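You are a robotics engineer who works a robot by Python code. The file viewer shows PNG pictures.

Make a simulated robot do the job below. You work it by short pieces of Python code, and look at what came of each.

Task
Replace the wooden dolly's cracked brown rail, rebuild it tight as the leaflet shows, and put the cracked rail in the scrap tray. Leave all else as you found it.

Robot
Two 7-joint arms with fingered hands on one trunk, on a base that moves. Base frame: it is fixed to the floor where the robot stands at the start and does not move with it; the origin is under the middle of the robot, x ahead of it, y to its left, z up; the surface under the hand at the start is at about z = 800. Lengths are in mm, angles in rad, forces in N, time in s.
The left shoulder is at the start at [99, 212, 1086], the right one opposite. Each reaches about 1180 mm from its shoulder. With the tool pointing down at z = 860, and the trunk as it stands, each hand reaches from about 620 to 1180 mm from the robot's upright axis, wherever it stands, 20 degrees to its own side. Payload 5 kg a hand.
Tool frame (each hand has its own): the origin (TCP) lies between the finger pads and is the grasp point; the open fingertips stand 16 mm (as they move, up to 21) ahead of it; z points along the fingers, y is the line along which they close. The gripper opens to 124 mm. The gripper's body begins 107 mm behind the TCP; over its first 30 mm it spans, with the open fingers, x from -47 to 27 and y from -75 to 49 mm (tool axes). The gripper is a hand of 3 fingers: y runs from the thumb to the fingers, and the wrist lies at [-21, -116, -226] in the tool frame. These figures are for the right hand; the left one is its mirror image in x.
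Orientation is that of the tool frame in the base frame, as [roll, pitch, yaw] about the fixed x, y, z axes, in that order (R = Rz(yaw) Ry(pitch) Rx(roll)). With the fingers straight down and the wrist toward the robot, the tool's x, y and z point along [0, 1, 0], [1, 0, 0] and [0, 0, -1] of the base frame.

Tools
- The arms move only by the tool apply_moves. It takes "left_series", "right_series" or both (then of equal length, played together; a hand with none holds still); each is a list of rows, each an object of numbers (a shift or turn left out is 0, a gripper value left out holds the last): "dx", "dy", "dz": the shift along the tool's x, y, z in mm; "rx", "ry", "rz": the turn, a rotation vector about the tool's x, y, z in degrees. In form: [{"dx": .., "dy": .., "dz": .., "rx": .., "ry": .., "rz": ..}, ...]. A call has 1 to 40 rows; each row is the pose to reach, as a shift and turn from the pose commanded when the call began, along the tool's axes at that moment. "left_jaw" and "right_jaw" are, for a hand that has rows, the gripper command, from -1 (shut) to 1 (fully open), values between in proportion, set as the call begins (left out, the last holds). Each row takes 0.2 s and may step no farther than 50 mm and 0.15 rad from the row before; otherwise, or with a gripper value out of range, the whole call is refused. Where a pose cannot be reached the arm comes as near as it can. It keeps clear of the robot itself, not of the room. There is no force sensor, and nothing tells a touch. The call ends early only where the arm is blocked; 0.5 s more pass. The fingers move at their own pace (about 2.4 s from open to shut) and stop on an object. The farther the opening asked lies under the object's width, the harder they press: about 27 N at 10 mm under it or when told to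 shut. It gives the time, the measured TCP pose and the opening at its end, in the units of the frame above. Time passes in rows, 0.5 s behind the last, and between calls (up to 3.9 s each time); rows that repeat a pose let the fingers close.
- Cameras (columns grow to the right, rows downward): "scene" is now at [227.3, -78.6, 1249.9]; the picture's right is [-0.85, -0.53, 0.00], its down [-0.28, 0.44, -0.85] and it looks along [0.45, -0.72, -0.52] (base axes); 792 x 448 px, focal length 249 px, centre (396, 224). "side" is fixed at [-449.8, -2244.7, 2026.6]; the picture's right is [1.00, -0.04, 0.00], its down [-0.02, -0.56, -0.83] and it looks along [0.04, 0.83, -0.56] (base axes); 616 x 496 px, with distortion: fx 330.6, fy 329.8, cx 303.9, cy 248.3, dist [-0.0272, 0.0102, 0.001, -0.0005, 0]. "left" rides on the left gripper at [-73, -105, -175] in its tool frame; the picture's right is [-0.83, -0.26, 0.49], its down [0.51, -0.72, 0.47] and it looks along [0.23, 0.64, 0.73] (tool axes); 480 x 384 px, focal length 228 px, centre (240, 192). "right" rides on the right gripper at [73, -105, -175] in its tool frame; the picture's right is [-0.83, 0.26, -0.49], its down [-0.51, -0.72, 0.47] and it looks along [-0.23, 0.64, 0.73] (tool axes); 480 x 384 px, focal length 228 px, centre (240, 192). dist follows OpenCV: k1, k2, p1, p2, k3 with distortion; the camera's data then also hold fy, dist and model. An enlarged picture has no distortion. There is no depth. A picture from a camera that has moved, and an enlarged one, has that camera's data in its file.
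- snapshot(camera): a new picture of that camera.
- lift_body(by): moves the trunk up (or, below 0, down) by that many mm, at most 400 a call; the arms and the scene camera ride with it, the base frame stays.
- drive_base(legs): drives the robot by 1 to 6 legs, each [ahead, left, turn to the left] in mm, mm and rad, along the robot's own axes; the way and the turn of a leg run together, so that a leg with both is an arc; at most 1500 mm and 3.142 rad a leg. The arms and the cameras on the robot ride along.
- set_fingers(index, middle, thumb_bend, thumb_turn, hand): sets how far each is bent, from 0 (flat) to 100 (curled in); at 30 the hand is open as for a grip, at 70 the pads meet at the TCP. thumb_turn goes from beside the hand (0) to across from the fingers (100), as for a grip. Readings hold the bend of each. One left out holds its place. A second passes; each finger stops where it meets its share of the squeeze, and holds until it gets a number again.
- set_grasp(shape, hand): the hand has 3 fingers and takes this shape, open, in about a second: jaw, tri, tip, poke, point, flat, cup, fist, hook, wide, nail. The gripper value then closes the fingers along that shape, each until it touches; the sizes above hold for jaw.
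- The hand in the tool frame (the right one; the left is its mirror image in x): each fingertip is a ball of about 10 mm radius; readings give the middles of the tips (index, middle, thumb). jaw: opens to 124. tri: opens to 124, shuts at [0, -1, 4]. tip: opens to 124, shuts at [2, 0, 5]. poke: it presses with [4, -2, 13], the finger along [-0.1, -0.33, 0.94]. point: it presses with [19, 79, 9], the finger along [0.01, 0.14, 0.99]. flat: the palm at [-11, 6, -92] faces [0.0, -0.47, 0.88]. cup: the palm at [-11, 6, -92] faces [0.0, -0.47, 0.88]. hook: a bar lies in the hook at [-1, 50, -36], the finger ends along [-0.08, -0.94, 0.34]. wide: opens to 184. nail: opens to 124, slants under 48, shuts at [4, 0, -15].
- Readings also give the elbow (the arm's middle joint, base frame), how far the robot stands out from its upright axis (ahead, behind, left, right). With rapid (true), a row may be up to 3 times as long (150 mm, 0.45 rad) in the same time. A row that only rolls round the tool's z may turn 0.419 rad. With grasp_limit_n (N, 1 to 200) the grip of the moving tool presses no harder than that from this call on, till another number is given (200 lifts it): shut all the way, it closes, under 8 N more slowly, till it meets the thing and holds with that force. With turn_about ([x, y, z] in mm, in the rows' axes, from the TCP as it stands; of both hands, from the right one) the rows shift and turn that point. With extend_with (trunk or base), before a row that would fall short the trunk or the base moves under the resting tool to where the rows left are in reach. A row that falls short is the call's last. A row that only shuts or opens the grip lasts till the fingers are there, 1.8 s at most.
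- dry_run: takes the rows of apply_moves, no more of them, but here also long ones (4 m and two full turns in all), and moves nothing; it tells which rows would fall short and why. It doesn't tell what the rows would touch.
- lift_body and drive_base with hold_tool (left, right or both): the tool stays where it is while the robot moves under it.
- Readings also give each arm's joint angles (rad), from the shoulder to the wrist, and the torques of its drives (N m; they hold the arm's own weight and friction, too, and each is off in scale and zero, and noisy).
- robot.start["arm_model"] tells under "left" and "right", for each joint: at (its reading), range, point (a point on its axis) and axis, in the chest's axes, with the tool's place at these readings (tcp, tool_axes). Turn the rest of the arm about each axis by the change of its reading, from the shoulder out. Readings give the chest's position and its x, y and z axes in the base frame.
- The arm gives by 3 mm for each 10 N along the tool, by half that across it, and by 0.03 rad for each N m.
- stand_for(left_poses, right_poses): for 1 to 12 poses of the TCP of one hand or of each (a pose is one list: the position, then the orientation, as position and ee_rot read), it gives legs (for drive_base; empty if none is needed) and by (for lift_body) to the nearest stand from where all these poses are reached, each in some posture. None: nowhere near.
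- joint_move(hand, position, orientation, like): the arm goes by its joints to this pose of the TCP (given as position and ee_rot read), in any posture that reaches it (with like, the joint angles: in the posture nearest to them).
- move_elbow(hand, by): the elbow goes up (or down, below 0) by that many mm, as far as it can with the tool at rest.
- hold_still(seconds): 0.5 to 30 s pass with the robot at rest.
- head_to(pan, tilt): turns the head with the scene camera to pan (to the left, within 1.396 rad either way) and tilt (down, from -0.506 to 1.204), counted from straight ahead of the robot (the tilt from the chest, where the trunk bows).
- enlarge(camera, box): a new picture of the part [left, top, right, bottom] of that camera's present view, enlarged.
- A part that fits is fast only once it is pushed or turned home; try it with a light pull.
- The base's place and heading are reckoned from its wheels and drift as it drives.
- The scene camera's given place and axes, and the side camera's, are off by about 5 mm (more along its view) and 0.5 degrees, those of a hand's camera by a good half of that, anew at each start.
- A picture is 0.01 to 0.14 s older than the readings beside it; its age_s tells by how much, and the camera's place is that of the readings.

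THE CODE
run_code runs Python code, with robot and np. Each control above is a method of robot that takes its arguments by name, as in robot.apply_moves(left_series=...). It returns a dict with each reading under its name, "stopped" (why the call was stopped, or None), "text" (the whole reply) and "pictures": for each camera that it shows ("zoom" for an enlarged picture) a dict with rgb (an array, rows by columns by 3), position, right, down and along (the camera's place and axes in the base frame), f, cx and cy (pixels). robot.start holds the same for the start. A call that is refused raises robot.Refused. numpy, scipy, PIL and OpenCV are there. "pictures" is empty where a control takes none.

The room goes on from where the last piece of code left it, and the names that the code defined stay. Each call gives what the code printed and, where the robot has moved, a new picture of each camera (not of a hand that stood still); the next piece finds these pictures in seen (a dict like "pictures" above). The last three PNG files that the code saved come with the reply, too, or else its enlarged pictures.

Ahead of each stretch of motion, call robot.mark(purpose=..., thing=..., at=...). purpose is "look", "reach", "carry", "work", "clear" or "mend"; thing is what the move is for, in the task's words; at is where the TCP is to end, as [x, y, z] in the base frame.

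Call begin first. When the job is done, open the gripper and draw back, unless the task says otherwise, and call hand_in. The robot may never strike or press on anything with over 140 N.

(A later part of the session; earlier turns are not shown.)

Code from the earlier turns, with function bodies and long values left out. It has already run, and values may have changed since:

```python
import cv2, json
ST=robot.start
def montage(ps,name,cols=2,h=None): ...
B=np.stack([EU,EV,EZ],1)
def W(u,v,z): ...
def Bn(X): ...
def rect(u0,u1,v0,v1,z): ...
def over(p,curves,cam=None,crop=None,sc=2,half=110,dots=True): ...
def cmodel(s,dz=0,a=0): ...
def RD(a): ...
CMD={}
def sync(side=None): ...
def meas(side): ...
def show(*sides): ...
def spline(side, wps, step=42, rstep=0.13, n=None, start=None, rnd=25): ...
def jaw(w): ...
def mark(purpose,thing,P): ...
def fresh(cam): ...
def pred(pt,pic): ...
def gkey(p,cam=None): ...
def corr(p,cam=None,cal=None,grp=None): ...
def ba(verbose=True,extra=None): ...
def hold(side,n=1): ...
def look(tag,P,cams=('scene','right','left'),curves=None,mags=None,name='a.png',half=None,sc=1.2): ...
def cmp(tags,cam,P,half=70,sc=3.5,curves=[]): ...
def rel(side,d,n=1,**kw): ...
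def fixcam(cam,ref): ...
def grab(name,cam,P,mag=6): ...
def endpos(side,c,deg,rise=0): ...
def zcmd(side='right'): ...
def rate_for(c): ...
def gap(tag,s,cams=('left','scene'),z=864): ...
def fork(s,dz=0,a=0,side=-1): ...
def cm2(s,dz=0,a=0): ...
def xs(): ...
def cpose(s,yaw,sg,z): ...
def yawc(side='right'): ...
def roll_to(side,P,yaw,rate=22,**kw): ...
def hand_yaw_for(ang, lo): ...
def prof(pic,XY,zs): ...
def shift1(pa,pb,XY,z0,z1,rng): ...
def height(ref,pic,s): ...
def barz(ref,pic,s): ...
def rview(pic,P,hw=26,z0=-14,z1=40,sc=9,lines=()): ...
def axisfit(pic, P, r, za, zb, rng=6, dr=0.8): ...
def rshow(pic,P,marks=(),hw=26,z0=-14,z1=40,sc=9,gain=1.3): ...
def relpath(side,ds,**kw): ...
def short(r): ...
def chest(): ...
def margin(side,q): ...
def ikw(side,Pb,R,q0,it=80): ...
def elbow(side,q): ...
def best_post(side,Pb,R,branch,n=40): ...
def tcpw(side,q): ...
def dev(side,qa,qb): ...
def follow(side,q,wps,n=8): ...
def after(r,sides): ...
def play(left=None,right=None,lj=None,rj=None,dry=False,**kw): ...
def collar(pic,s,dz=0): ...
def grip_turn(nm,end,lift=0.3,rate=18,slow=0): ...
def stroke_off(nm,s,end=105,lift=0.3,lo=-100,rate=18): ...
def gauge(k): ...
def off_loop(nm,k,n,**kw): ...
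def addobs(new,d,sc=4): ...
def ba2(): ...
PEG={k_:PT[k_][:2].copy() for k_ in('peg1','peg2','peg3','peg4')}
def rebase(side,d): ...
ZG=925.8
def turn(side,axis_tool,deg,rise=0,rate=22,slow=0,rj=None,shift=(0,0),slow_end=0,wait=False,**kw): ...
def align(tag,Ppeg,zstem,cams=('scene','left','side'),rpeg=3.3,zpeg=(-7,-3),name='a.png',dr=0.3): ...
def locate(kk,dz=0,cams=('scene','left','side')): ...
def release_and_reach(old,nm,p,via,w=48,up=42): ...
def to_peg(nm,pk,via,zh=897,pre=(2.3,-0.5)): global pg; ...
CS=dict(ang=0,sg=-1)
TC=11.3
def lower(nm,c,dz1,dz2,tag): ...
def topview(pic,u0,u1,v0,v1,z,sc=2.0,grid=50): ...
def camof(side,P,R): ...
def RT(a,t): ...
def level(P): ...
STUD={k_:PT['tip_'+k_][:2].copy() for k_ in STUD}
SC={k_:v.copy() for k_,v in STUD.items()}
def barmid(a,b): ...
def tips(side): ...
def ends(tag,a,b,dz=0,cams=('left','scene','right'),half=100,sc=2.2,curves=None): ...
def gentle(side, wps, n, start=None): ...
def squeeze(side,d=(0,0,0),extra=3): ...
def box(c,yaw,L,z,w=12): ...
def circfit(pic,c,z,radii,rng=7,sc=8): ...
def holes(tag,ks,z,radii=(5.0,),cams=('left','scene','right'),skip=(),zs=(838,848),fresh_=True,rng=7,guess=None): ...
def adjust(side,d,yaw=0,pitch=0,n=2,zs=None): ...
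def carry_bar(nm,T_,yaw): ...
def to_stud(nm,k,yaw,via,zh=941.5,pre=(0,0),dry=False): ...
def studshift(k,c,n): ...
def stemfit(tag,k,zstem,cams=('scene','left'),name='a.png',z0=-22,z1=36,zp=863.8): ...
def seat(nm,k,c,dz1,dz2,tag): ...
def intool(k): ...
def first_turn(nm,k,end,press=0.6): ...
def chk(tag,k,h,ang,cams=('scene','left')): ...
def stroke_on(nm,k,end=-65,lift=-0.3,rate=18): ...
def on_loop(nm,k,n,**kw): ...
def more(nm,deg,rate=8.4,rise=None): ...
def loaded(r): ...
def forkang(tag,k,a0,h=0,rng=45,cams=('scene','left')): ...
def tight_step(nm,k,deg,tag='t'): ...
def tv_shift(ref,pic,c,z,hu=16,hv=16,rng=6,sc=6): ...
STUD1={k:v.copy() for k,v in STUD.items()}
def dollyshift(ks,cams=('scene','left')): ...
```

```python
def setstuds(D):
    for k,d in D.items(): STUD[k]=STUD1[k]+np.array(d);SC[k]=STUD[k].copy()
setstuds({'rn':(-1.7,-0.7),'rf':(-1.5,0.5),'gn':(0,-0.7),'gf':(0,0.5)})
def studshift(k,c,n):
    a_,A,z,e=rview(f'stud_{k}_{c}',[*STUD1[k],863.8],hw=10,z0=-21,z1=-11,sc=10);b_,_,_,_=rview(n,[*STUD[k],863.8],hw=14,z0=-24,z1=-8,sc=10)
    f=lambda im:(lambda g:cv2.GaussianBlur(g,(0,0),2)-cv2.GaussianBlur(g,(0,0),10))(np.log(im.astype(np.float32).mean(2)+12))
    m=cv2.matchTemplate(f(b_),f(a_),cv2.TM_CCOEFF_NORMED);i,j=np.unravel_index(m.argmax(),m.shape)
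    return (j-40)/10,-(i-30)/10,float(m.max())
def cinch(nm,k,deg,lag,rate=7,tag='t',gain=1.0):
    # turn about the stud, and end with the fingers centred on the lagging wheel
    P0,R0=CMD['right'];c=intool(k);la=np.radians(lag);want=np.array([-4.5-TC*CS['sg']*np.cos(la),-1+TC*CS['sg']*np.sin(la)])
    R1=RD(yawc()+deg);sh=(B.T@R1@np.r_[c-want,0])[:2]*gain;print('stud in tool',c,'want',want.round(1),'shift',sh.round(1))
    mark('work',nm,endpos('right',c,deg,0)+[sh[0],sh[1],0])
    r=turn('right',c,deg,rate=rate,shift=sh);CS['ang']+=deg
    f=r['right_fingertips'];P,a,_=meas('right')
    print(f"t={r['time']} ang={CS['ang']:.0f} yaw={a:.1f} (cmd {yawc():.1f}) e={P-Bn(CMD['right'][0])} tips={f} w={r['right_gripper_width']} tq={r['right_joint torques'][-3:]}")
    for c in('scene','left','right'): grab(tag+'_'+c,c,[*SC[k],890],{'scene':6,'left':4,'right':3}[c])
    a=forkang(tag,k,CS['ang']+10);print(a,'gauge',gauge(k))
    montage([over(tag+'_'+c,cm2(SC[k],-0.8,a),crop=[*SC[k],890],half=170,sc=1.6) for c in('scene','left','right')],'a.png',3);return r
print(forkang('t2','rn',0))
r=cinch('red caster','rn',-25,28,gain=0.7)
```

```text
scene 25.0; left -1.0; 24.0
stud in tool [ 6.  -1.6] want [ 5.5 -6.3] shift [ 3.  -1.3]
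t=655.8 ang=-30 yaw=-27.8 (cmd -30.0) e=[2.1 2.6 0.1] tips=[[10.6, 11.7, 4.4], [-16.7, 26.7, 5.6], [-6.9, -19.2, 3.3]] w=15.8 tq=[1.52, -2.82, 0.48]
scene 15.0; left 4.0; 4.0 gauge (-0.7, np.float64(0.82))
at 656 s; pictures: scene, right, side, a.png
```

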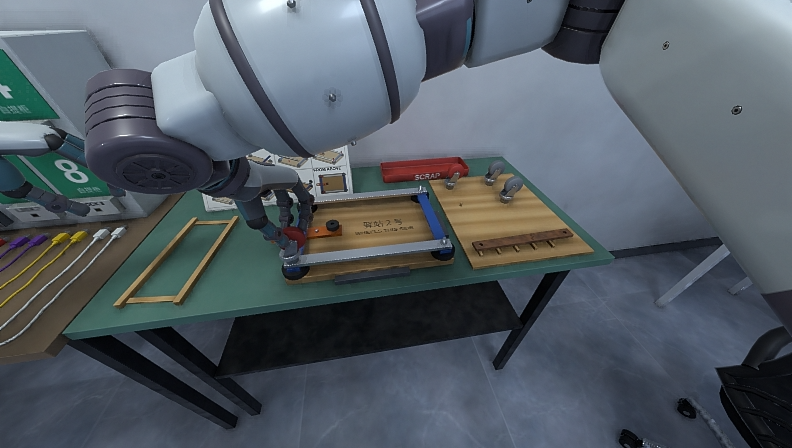

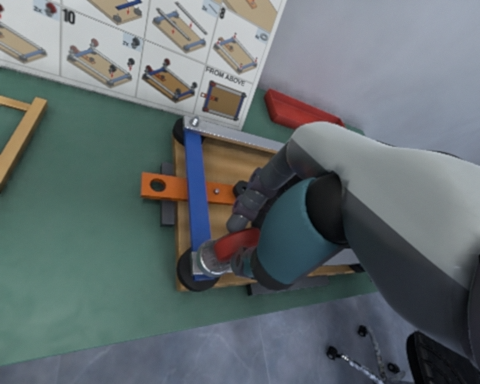

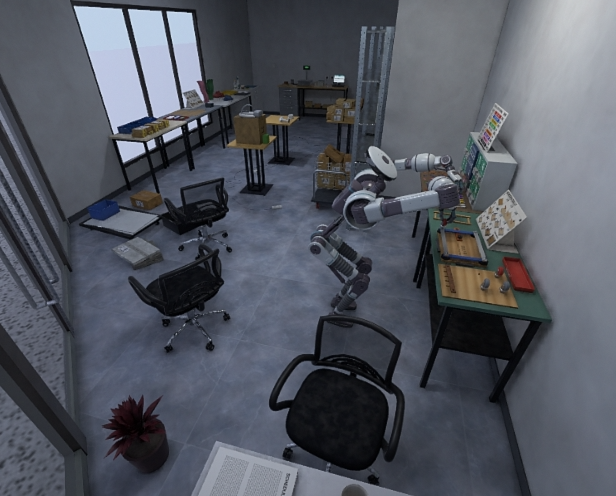

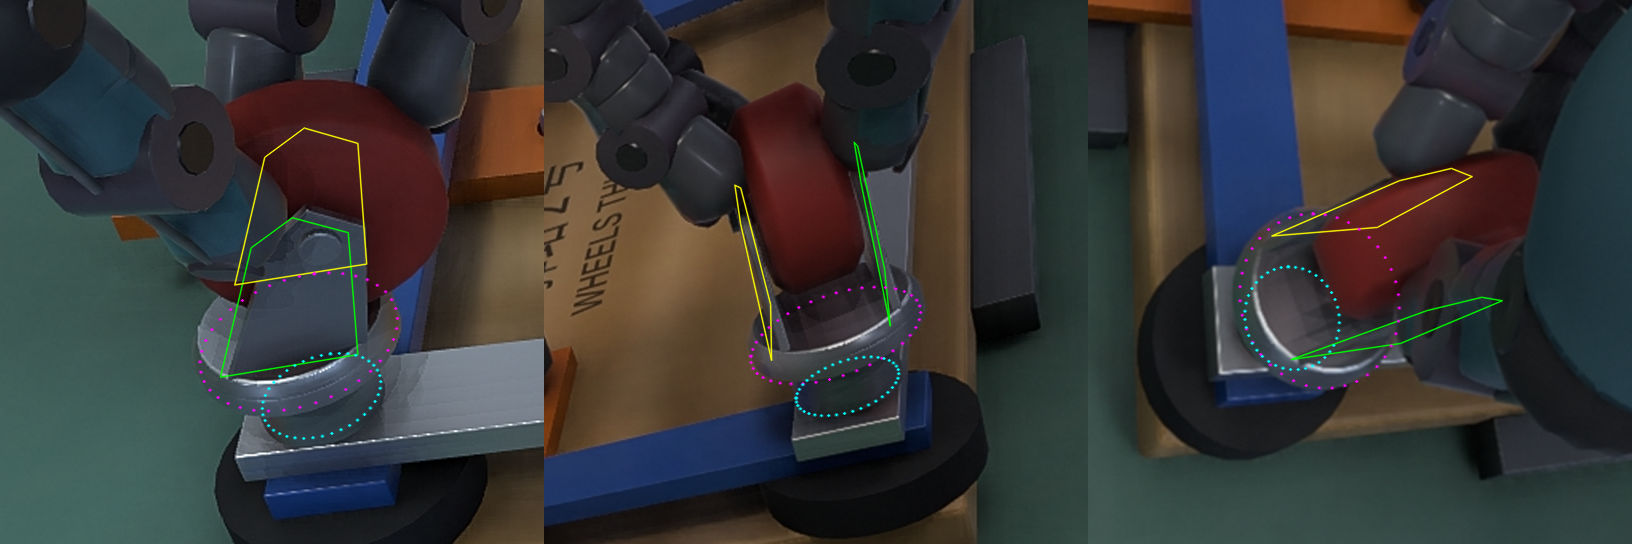

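```python
r=cinch('red caster','rn',-18,40,rate=5,tag='t3',gain=0.5)
```

```text
stud in tool [ 5.6 -4.9] want [ 4.2 -8.3] shift [ 1.7 -0.8]
t=657.3 ang=-48 yaw=-45.5 (cmd -48.0) e=[3.8 3.3 0.9] tips=[[10.0, 9.1, 3.5], [-16.8, 27.8, 5.4], [-9.9, -19.9, 3.4]] w=15.1 tq=[2.45, -2.73, 0.17]
scene 7.0; left -51.0; 7.0 gauge (-0.8, np.float64(0.72))
at 657 s; pictures: scene, right, side, a.png
```

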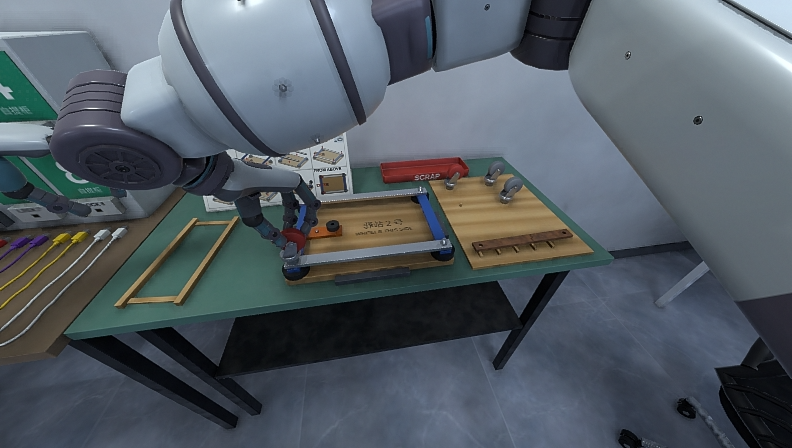

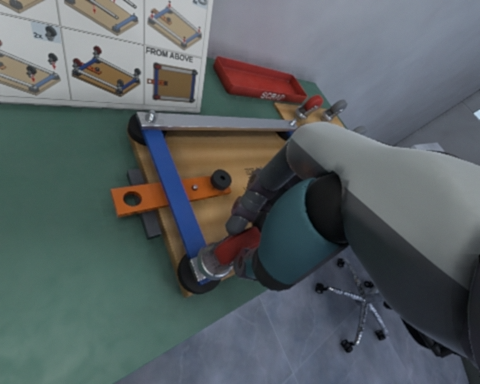

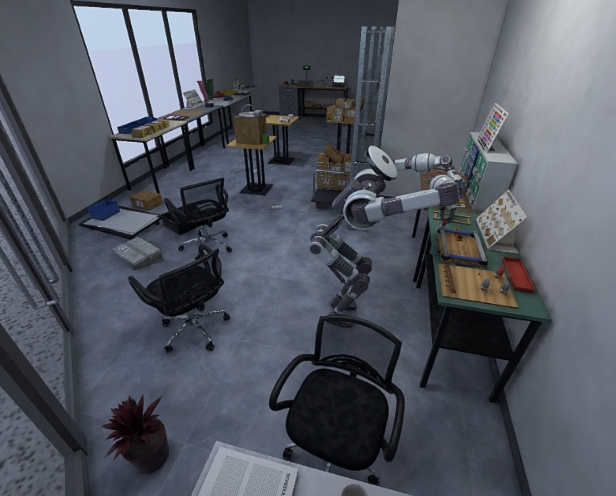

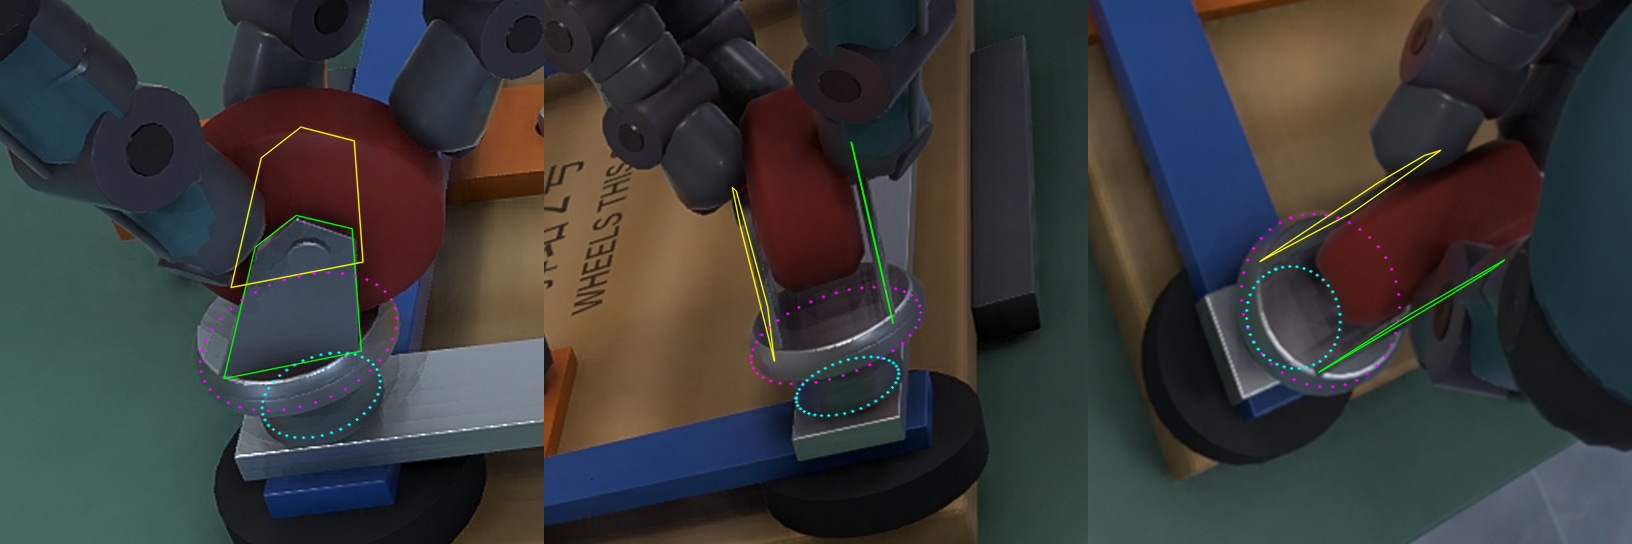

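```python
def let_go_and_reach(old,nm,p,via,w=72,up=40,w2=56):
    P0=Bn(CMD['right'][0]);R0=CMD['right'][1]
    s1=hold('right')+[(W(*(P0+[0,0,up*0.35])),R0),(W(*(P0+[0,0,up])),R0)]
    s2=spline('right',via+[(p[0]+[0,0,36],p[1]),p],start=s1[-1])
    d=play(right=s1+s2,dry=True)
    if short(d): return None
    mark('clear',old,P0+[0,0,up]);r=play(right=s1,rj=jaw(w))
    if r['bad']: return r
    mark('reach',nm,p[0]);r=play(right=s2,rj=jaw(w2));show('right');print(r['right_joint angles'],r['right_elbow']);return r
p=cpose(PEG['peg2'],0,-1,881.5);CS['sg']=-1
r=let_go_and_reach('red caster','second red caster',p,[((690,-200,985),RD(-38)),((890,-510,965),RD(-6))])
for c in('scene','left'): grab('t_'+c,c,[*SC['rn'],890],6 if c=='scene' else 4)
a=forkang('t','rn',0,rng=25);print(a,gauge('rn'))
o=dollyshift(('rf','gn','gf'),cams=('scene',))
T=[over('t_'+c,cm2(SC['rn'],-0.8,a),crop=[*SC['rn'],890],half=170,sc=1.3) for c in('scene','left')]
for c in('scene','right'):
    grab('pk_'+c,c,[*PEG['peg2'],855],6 if c=='scene' else 3);T.append(over('pk_'+c,cm2(PEG['peg2'],-44.6,0),crop=[*PEG['peg2'],855],half=170,sc=1.3))
montage(T,'a.png',4)
```

```text
19 rows: every row is in reach
right fingertips at the last pose, as now bent (base frame): [[744.0, -807.0, 877.0], [754.0, -838.0, 875.0], [710.0, -818.0, 878.0]]
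right t=663.6 P=[ 935.4 -570.5  878.4] yaw=-0.1 err=[ 1.6 -0.1 -3.1] rerr(mrad)=[-1.  -1.6 -1.8] w=54.9 stop=None
[2.447, 0.85, -1.892, 1.527, 1.283, -0.949, 0.806] [194.9, -912.7, 1159.0]
scene 9.0; left 18.0; 9.0 (-0.6, np.float64(0.91))
rf scene [-1.2  0.7] 0.87
gn scene [ 0.3 -0.8] 0.93
gf scene [0.5 0.5] 0.85
at 664 s; pictures: scene, right, side, a.png
```

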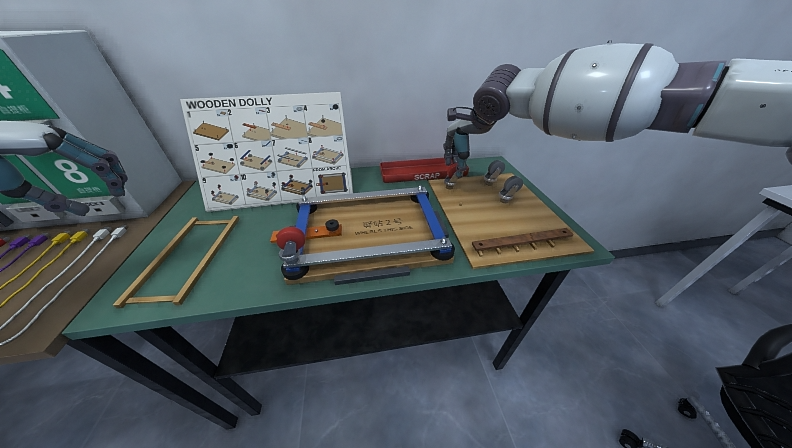

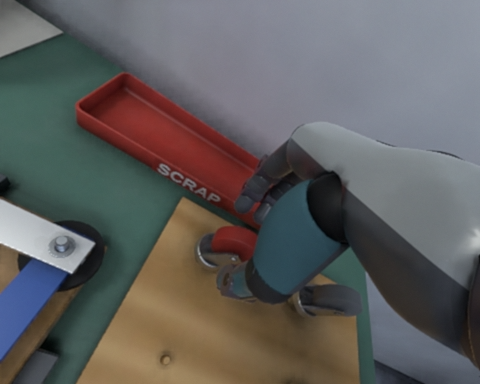

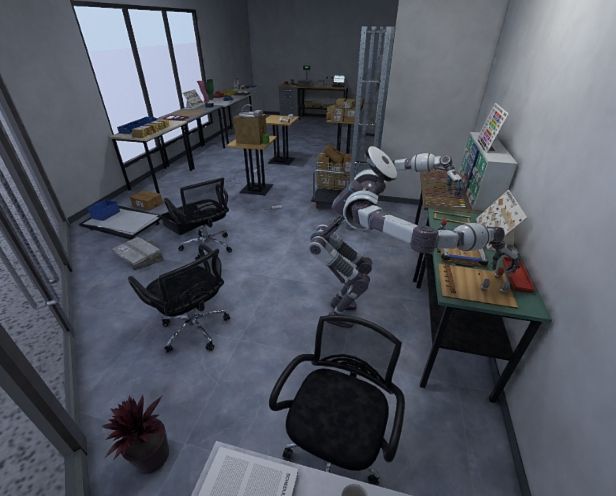

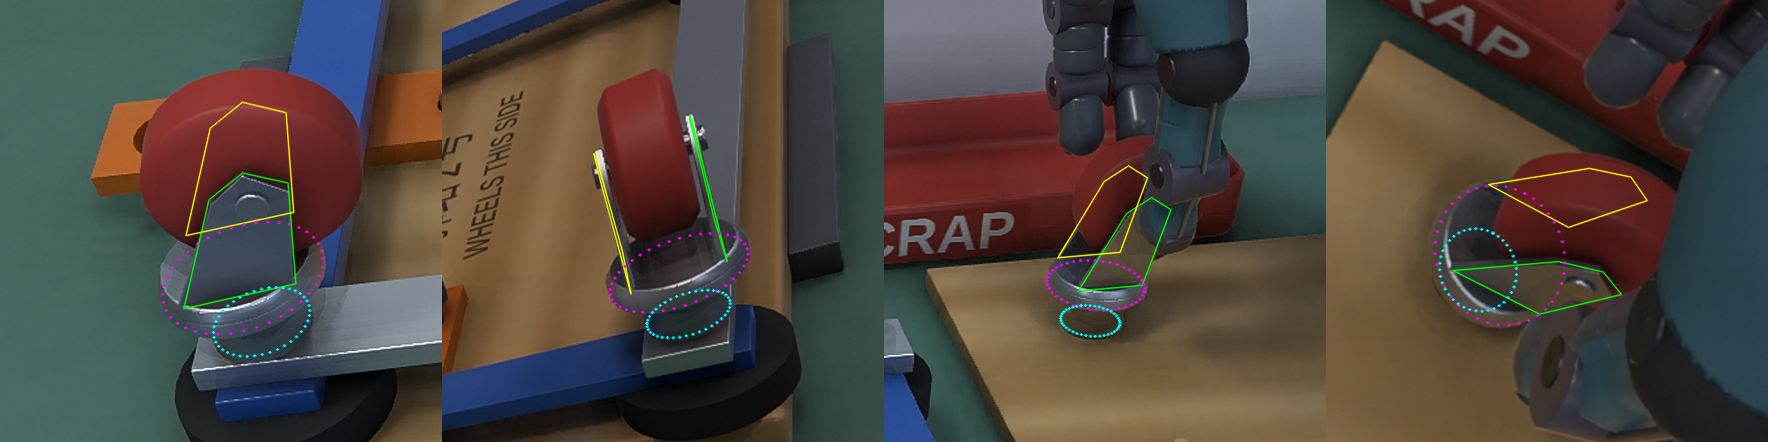

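```python
setstuds({'rn':(-1.5,-0.7),'rf':(-1.3,0.6),'gn':(0.1,-0.7),'gf':(0.2,0.5)})
mark('reach','second red caster',Bn(CMD['right'][0])+[0,0,2])
r=squeeze('right',(0,0,2.0),extra=3)
DZ=meas('right')[0][2]-807.5;print(DZ)
if 11<r['right_gripper_width']<18:
    via=[((925,-540,962),RD(12)),((890,-400,985),RD(50)),((878,-165,975),RD(97))]
    # the socket hung about (2.5,-3) off the nominal place in the hand last time
    off=(B.T@RD(105)@np.array([-2.0,2.5,0]))[:2];print(off)
    d=to_stud('second red caster','rf',105,via,pre=off,zh=940.5,dry=True)
    if not short(d):
        r=to_stud('second red caster','rf',105,via,pre=off,zh=940.5)
        zs=meas('right')[0][2]-DZ;print(zs)
        d=stemfit('rfA','rf',zs)
```

```text
right t=666.4 P=[ 936.1 -570.2  882. ] yaw=-0.1 err=[ 2.3  0.2 -1.5] rerr(mrad)=[-1.  -3.6 -1.8] w=13.4 stop=None
[[8.4, 14.5, 5.7], [-15.4, 15.4, 5.3], [0.4, -20.0, 3.0]]
74.5
[1.3 2.9]
21 rows: every row is in reach
right fingertips at the last pose, as now bent (base frame): [[802.0, -359.0, 935.0], [825.0, -358.0, 935.0], [809.0, -393.0, 937.0]]
right t=671.1 P=[ 882.1 -124.5  940. ] yaw=104.9 err=[ 0.4  1.6 -0.5] rerr(mrad)=[ 2.6 -3.5 -2.4] w=13.0 stop=None
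[2.255, 0.127, -1.471, 0.902, 2.112, -1.368, -1.089] [421.7, -660.4, 1112.5] [[8.4, 14.5, 5.7], [-15.4, 15.4, 5.3], [-0.7, -19.6, 3.4]]
865.5
scene stud -0.70 (dz 0.1 q 0.89) stem 1.10 (r 12.2) collar 0.80 diff 1.80 [0.25, -0.97]
left stud 0.95 (dz 1.3 q 0.85) stem -0.60 (r 12.2) collar -0.60 diff -1.55 [-0.81, -0.59]
stem minus stud (u,v): [2.75, -1.14] collar: [2.56, -0.88]
at 671 s; pictures: scene, right, side, a.png
```

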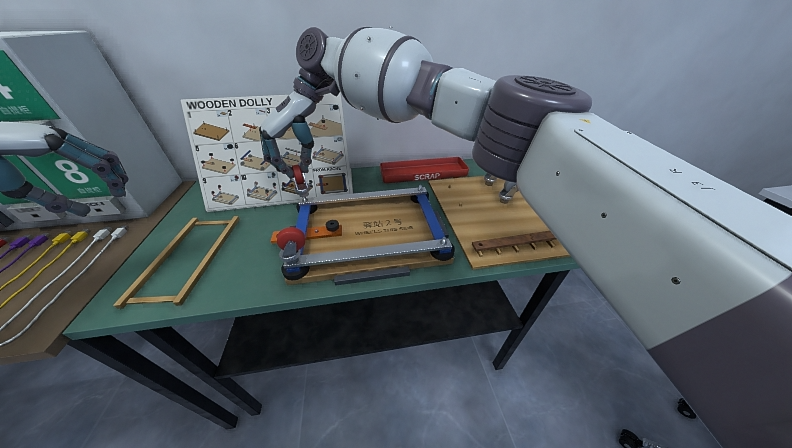

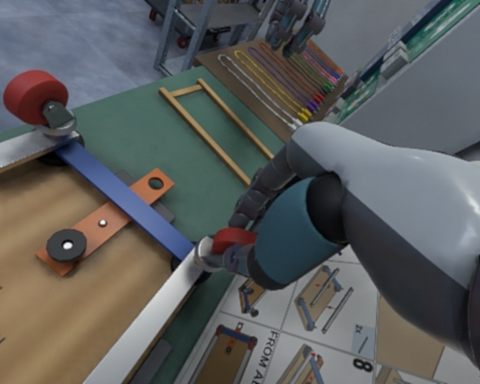

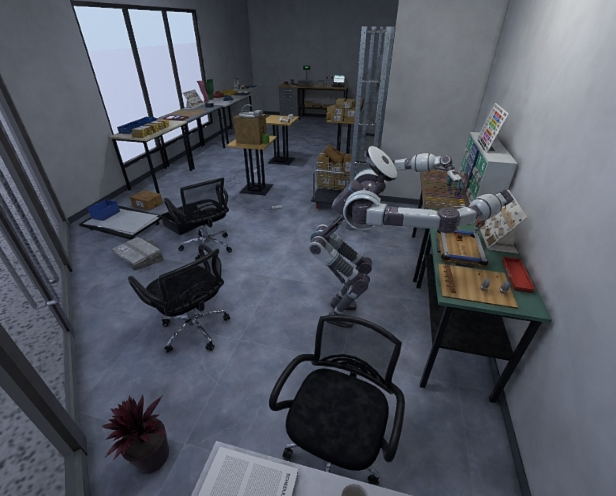

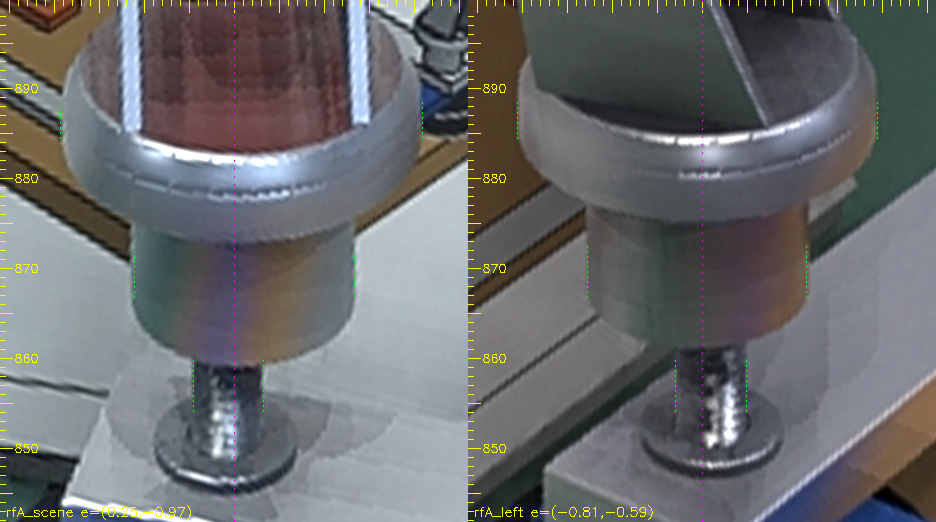

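```python
def nudge(nm,k,c,dz,tag):
    mark('carry',nm,Bn(CMD['right'][0])+[c[0],c[1],dz])
    r=relpath('right',[(c[0],c[1],dz)]);show('right')
    zs=meas('right')[0][2]-DZ;print(zs);return stemfit(tag,k,zs)
d=nudge('second red caster','rf',(-2.7,1.3),0,'rfB')
```

```text
right t=671.7 P=[ 880.1 -123.6  941.1] yaw=104.9 err=[1.  1.3 0.6] rerr(mrad)=[ 0.5 -4.  -2.4] w=12.6 stop=None
866.6
scene stud -0.40 (dz 0.0 q 0.88) stem -0.60 (r 12.3) collar -0.90 diff -0.20 [0.25, -0.97]
left stud 0.85 (dz 1.3 q 0.85) stem 1.10 (r 12.3) collar 1.10 diff 0.25 [-0.81, -0.59]
stem minus stud (u,v): [-0.39, 0.11] collar: [-0.58, 0.37]
at 672 s; pictures: scene, side, a.png
```

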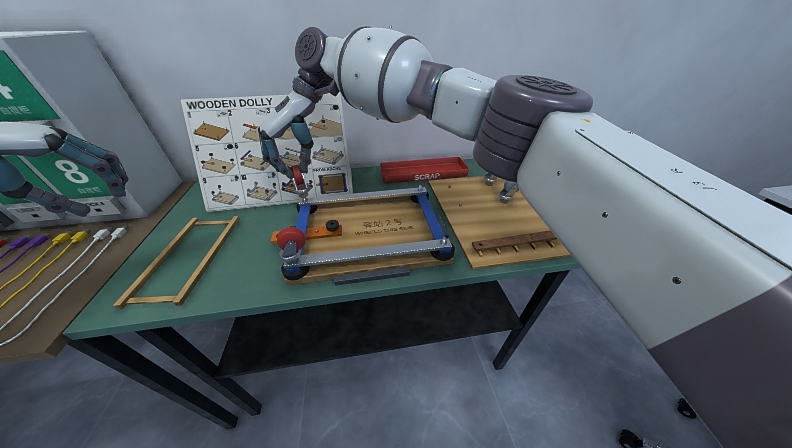

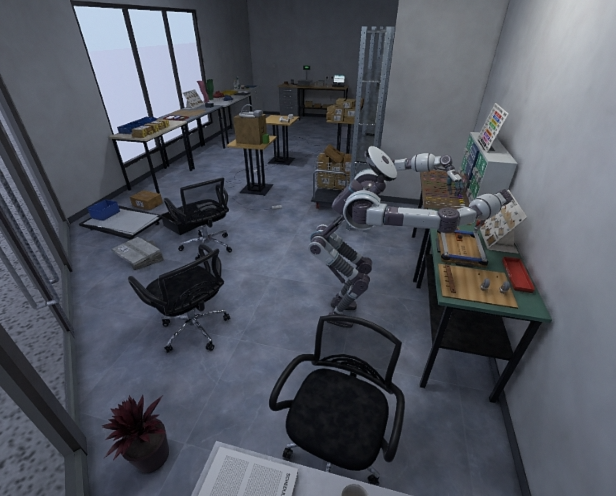

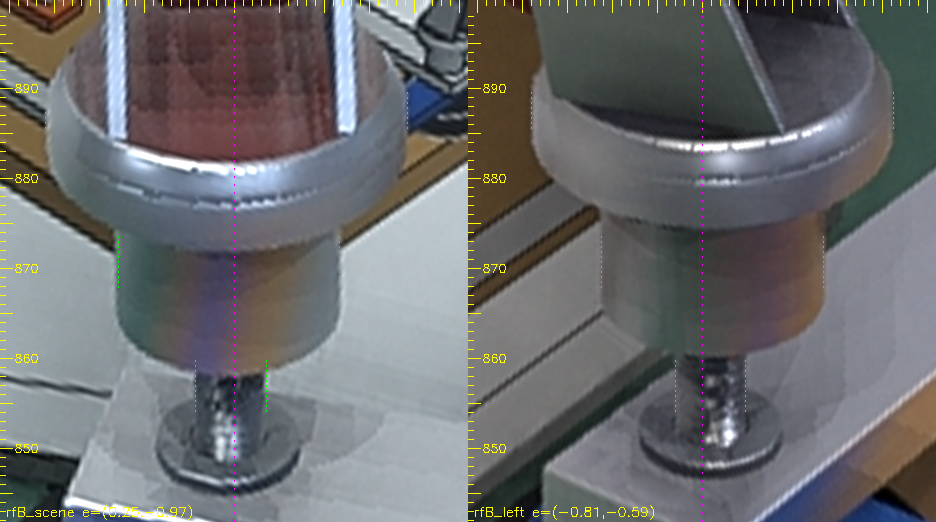

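```python
def seat(nm,k,c,dz1,dz2,tag):
    mark('carry',nm,Bn(CMD['right'][0])+[c[0],c[1],-dz1-dz2])
    r=relpath('right',[(c[0],c[1],-0.5),(c[0],c[1],-dz1/2),(c[0],c[1],-dz1)]);show('right')
    if meas('right')[0][2]-zcmd()<2.0:
        r=relpath('right',[(0,0,-dz2*0.6),(0,0,-dz2)]);show('right')
    print(r['right_fingertips'])
    zs=meas('right')[0][2]-DZ;print('stem bottom by arm',zs)
    stemfit(tag,k,zs-0.5);h=gauge(k);print('gauge',h,'in tool',intool(k));return h[0]
h=seat('second red caster','rf',(0.7,0.2),5.5,5.0,'rfC')
```

```text
right t=672.5 P=[ 880.7 -123.6  934.8] yaw=104.9 err=[ 1.   1.1 -0.2] rerr(mrad)=[ 2.6 -3.5 -2.4] w=12.6 stop=None
right t=673.2 P=[ 880.7 -124.2  931.1] yaw=104.9 err=[0.9 0.5 1.1] rerr(mrad)=[ 2.6 -3.5 -2.4] w=12.6 stop=None
[[9.5, 14.4, 4.3], [-15.5, 14.9, 5.3], [1.1, -19.9, 2.6]]
stem bottom by arm 856.6
scene stud -0.30 (dz 0.0 q 0.61) stem -0.50 (r 12.4) collar -0.60 diff -0.20 [0.25, -0.97]
left stud 0.75 (dz 1.1 q 0.70) stem 1.00 (r 12.2) collar 0.70 diff 0.25 [-0.81, -0.59]
stem minus stud (u,v): [-0.39, 0.11] collar: [-0.14, 0.27]
gauge (5.0, np.float64(0.98)) in tool [ 7.3 -4.5]
at 673 s; pictures: scene, right, side, a.png
```

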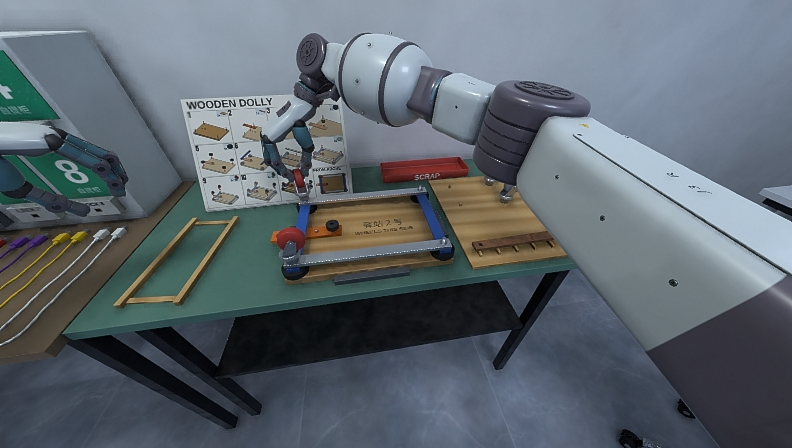

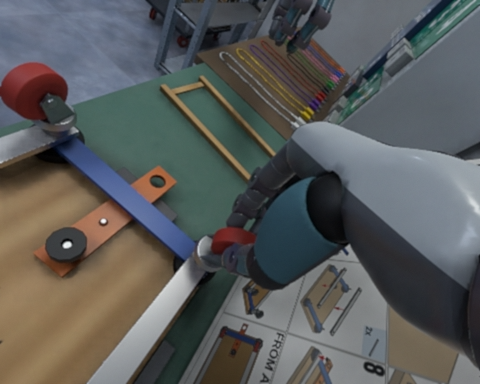

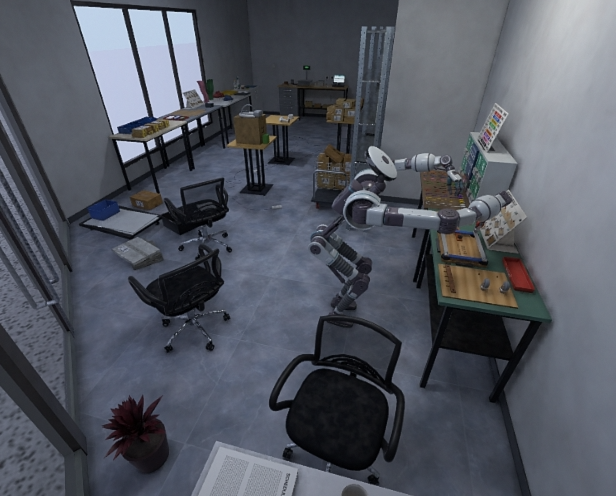

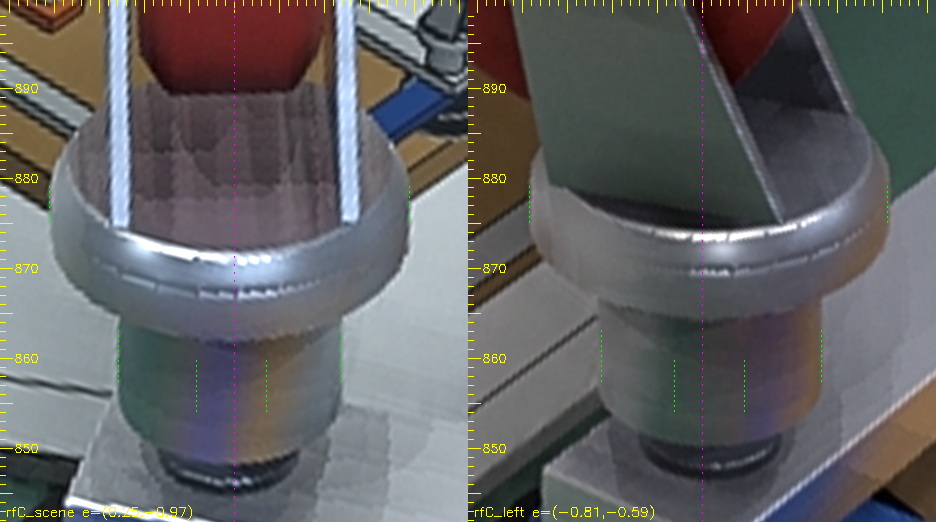

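```python
CS['ang']=1440+105.;CS['sg']=-1
r=first_turn('second red caster','rf',-75)
CS['h']=4.5
if not r['bad']:
    ok=on_loop('second red caster','rf',3,end=-75)
chk('t','rf',CS['h'],CS['ang'])
```

```text
right t=676.8 P=[ 868.3 -135.2  930.3] yaw=-74.7 err=[-0.2  1.3  1.5] rerr(mrad)=[ 4.3 -6.1  5.2] w=12.4 stop=None
[[9.4, 11.3, 5.5], [-16.2, 15.2, 4.2], [-1.6, -20.8, 3.1]] [50.59, 5.26, 14.45, -9.14, -2.18, -0.12, 0.36] [2.407, -0.101, -1.763, 1.018, 1.395, -1.955, 2.309]
ang 1365.0 gauge (4.3, np.float64(0.87))
   open err [ 2.5  0.1 -0.4] 104.9 gauge (4.3, np.float64(0.86)) | t=689.3 ang=1185 sg=1 yaw=-75.4 e_end=[0.5 2.9 0.3] tips y=15.7,17.4,-18.3 q2=-0.154 elbow z=1150.1
   height 3.8 (expected 3.9) match 0.94 w 14.5 [-1.42, -1.1, 0.02]
   open err [ 2.1 -0.6 -0.5] 105.2 gauge (3.8, np.float64(0.98)) | t=699.4 ang=1005 sg=-1 yaw=-75.0 e_end=[-0.1  3.2  0. ] tips y=17.0,20.2,-17.0 q2=-0.105 elbow z=1161.0
   height 3.1 (expected 3.2) match 0.91 w 16.7 [-1.9, -1.56, 0.13]
   open err [ 1.1  0.4 -0.2] 105.0 gauge (3.2, np.float64(0.91)) | t=711.0 ang=825 sg=1 yaw=-75.4 e_end=[ 2.1 -0.8 -2.1] tips y=13.0,15.3,-20.0 q2=-0.157 elbow z=1151.8
   height 2.5 (expected 2.6) match 0.96 w 11.9 [-0.1, -1.05, -0.23]
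at 711 s; pictures: scene, right, side, a.png
```

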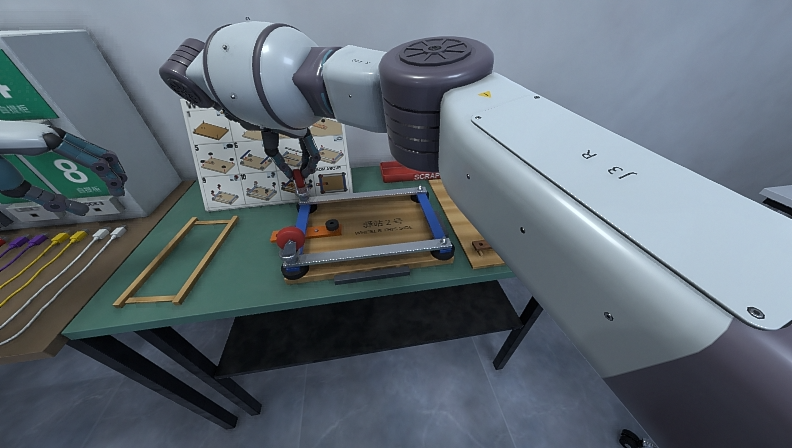

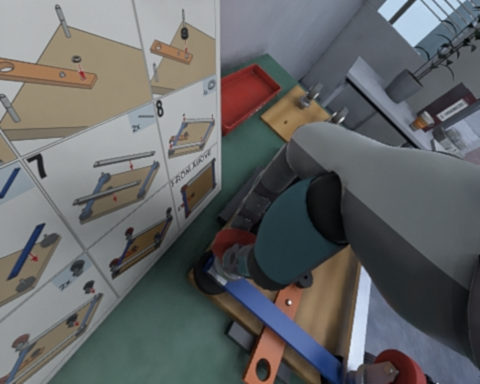

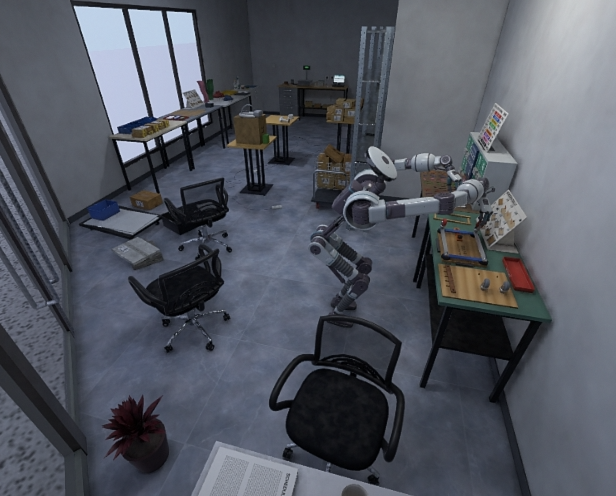

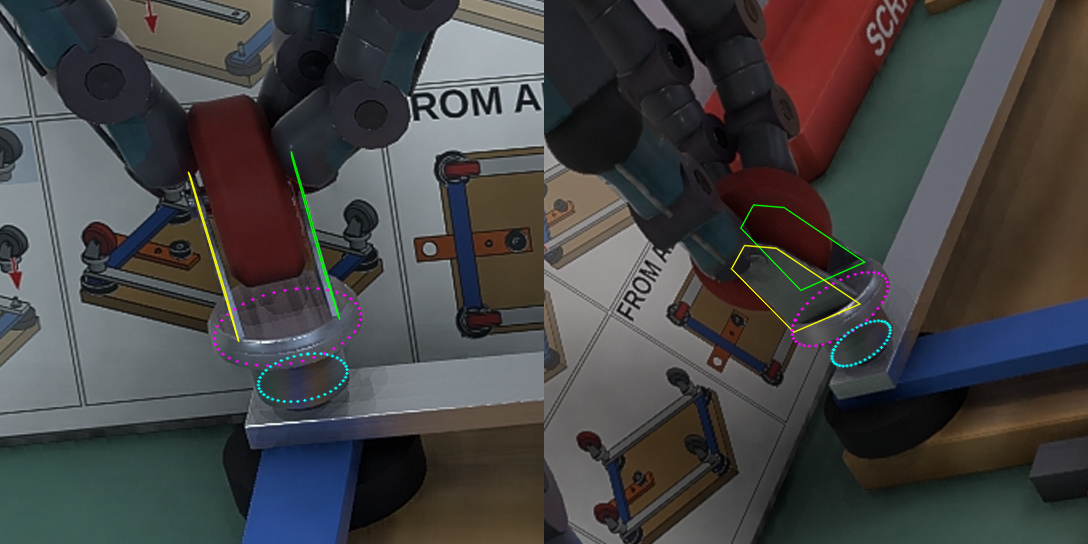

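```python
CS['h']=2.5
ok=on_loop('second red caster','rf',4,end=-75)
print(ok,ST['right_fingertips'])
o=dollyshift(('gn','gf'),cams=('scene',))
chk('t','rf',CS['h'],CS['ang'])
```

```text
open err [ 1.   1.2 -1.9] 105.1 gauge (2.7, np.float64(0.98)) | t=721.4 ang=645 sg=-1 yaw=-75.0 e_end=[-0.9  1.3  0. ] tips y=14.9,17.7,-17.2 q2=-0.101 elbow z=1159.0
   height 1.9 (expected 1.9) match 0.81 w 13.8 [-1.13, -2.34, 0.02]
   open err [1.4 0.6 0.4] 104.9 gauge (1.9, np.float64(0.88)) | t=733.6 ang=465 sg=1 yaw=-75.2 e_end=[1.1 0.8 1. ] tips y=15.6,17.1,-18.6 q2=-0.154 elbow z=1151.8
   height 1.8 (expected 1.2) match 0.94 w 14.6 [-1.08, -2.1, -0.19]
   open err [1.1 0.8 0.5] 104.9 gauge (1.9, np.float64(0.98)) | t=743.8 ang=285 sg=-1 yaw=-75.2 e_end=[0.2 1.3 1. ] tips y=16.1,18.8,-17.3 q2=-0.106 elbow z=1163.4
   height 1.2 (expected 0.6) match 0.86 w 13.6 [-0.16, -1.98, -0.17]
   open err [ 0.8 -0.4  0.4] 105.0 gauge (1.2, np.float64(0.89)) | t=755.6 ang=105 sg=1 yaw=-74.5 e_end=[2.1 1.2 0.4] tips y=12.8,16.3,-19.9 q2=-0.15 elbow z=1154.3
   height 0.5 (expected 0.0) match 0.95 w 13.4 [-0.05, -2.39, -0.33]
True [[8.0, 12.8, 4.1], [-15.1, 16.3, 5.5], [-0.7, -19.9, 2.5]]
gn scene [ 0.3 -0.5] 0.9
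gf scene [0.3 0.2] 0.85
at 756 s; pictures: scene, side, a.png
```

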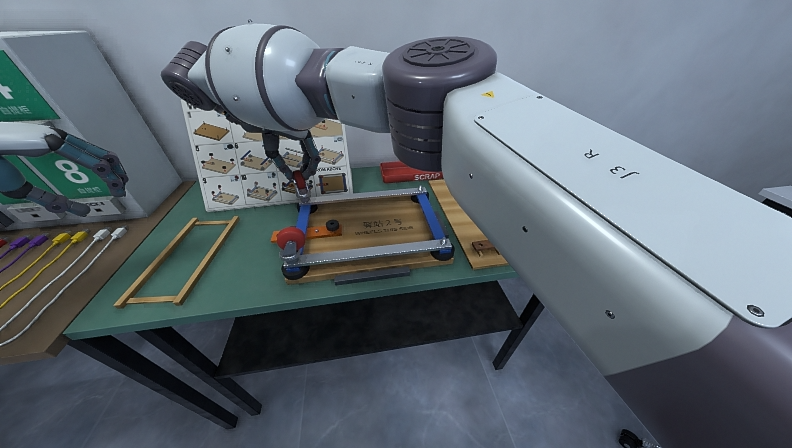

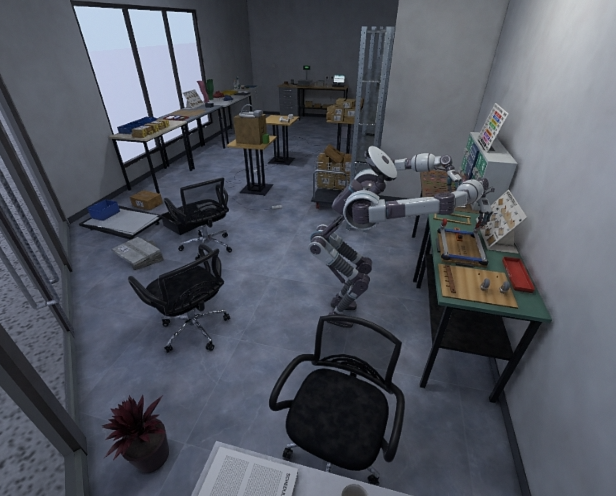

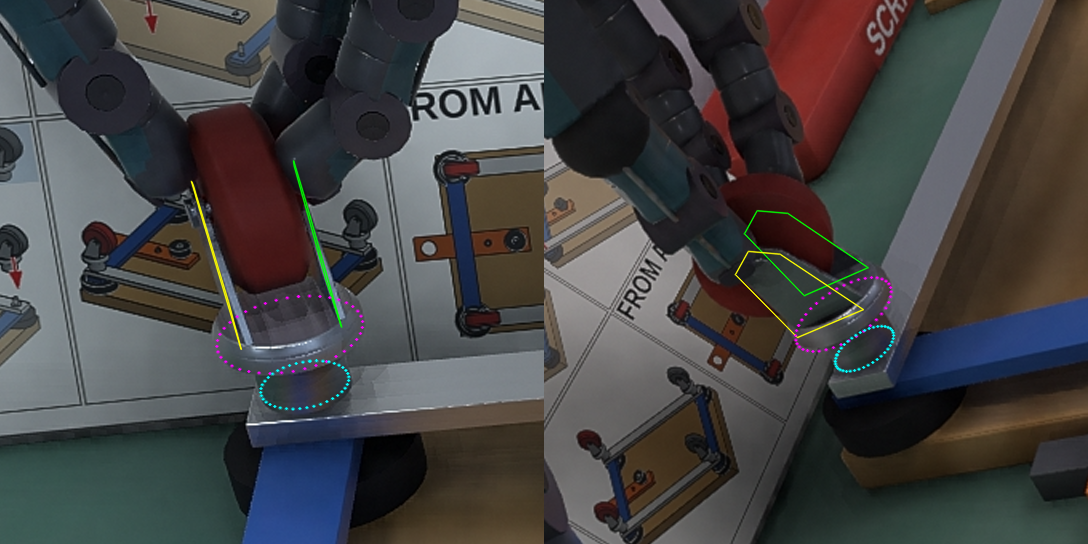

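```python
setstuds({'rn':(-0.6,-0.5),'rf':(-0.4,0.3),'gn':(0.3,-0.5),'gf':(0.3,0.3)})
def lagof(tr): return np.interp(tr,[0,20,45,65,95,120,145,165,190],[0,3,10,13,21,27,38,46,52])
def tpose(k,yaw,lag,z):
    la=np.radians(lag)*0.85;want=np.array([-4.5-TC*CS['sg']*np.cos(la),-min(1,lag/10)+TC*CS['sg']*np.sin(la),0]);R=RD(yaw)
    return (W(*SC[k],z)-R@want,R)
def report(r,k,tag):
    f=r['right_fingertips'];P,a,_=meas('right')
    print(f"t={r['time']} ang={CS['ang']:.0f} yaw={a:.1f} (cmd {yawc():.1f}, give {a-yawc():.1f}) e={P-Bn(CMD['right'][0])} tips={f} w={r['right_gripper_width']} tq={r['right_joint torques'][-3:]}")
    for c in('scene','left','right'): grab(tag+'_'+c,c,[*SC[k],890],{'scene':6,'left':5,'right':3}[c])
    a=forkang(tag,k,CS['ang']+15,cams=('scene',));print('fork',a,'gauge',gauge(k))
    montage([over(tag+'_'+c,cm2(SC[k],-0.8,a),crop=[*SC[k],890],half=170,sc=1.6) for c in('scene','left','right')],'a.png',3);return a
def tighten(nm,k,end,seatyaw,close=False,rate=8.0,tag='t'):
    y0=yawc();n=int(np.ceil(abs(end-y0)/rate))+1;w=np.ones(n);w[0]=0.6;w[-1]=0.4;ys=y0+(end-y0)*np.cumsum(w)/w.sum();z=zcmd()
    ser=[tpose(k,y,lagof(seatyaw-y),z) for y in ys]
    mark('work',nm,Bn(ser[-1][0]))
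    r=play(right=(hold('right') if close else [])+ser,rj=-1 if close else None);CS['ang']+=end-y0
    return r,report(r,k,tag)
def regrip(nm,k,lo=35):
    yaw,sg=hand_yaw_for(CS['ang'],lo);p=cpose(SC[k],yaw,sg,ZG-0.5+CS['h'])[0]
    mark('reach',nm,p);r=roll_to('right',p,yaw,rj=jaw(70),wait=True);CS['sg']=sg;print('open err',meas('right')[0]-Bn(CMD['right'][0]),yaw,sg,gauge(k));return r
CS['h']=0
r=regrip('second red caster','rf')
if not r['bad']: r,a=tighten('second red caster','rf',-15,105,close=True)
```

```text
open err [0.4 0.2 0.4] 105.0 -1 (0.1, np.float64(0.98))
t=766.7 ang=-15 yaw=-13.1 (cmd -15.0, give 1.9) e=[1.5 4.9 0.7] tips=[[10.3, 12.8, 4.0], [-16.4, 28.3, 6.6], [-7.6, -18.6, 3.3]] w=16.8 tq=[-1.0, -2.24, 0.4]
scene 26.999999999999986; fork 26.999999999999986 gauge (-0.1, np.float64(0.99))
at 767 s; pictures: scene, right, side, a.png
```

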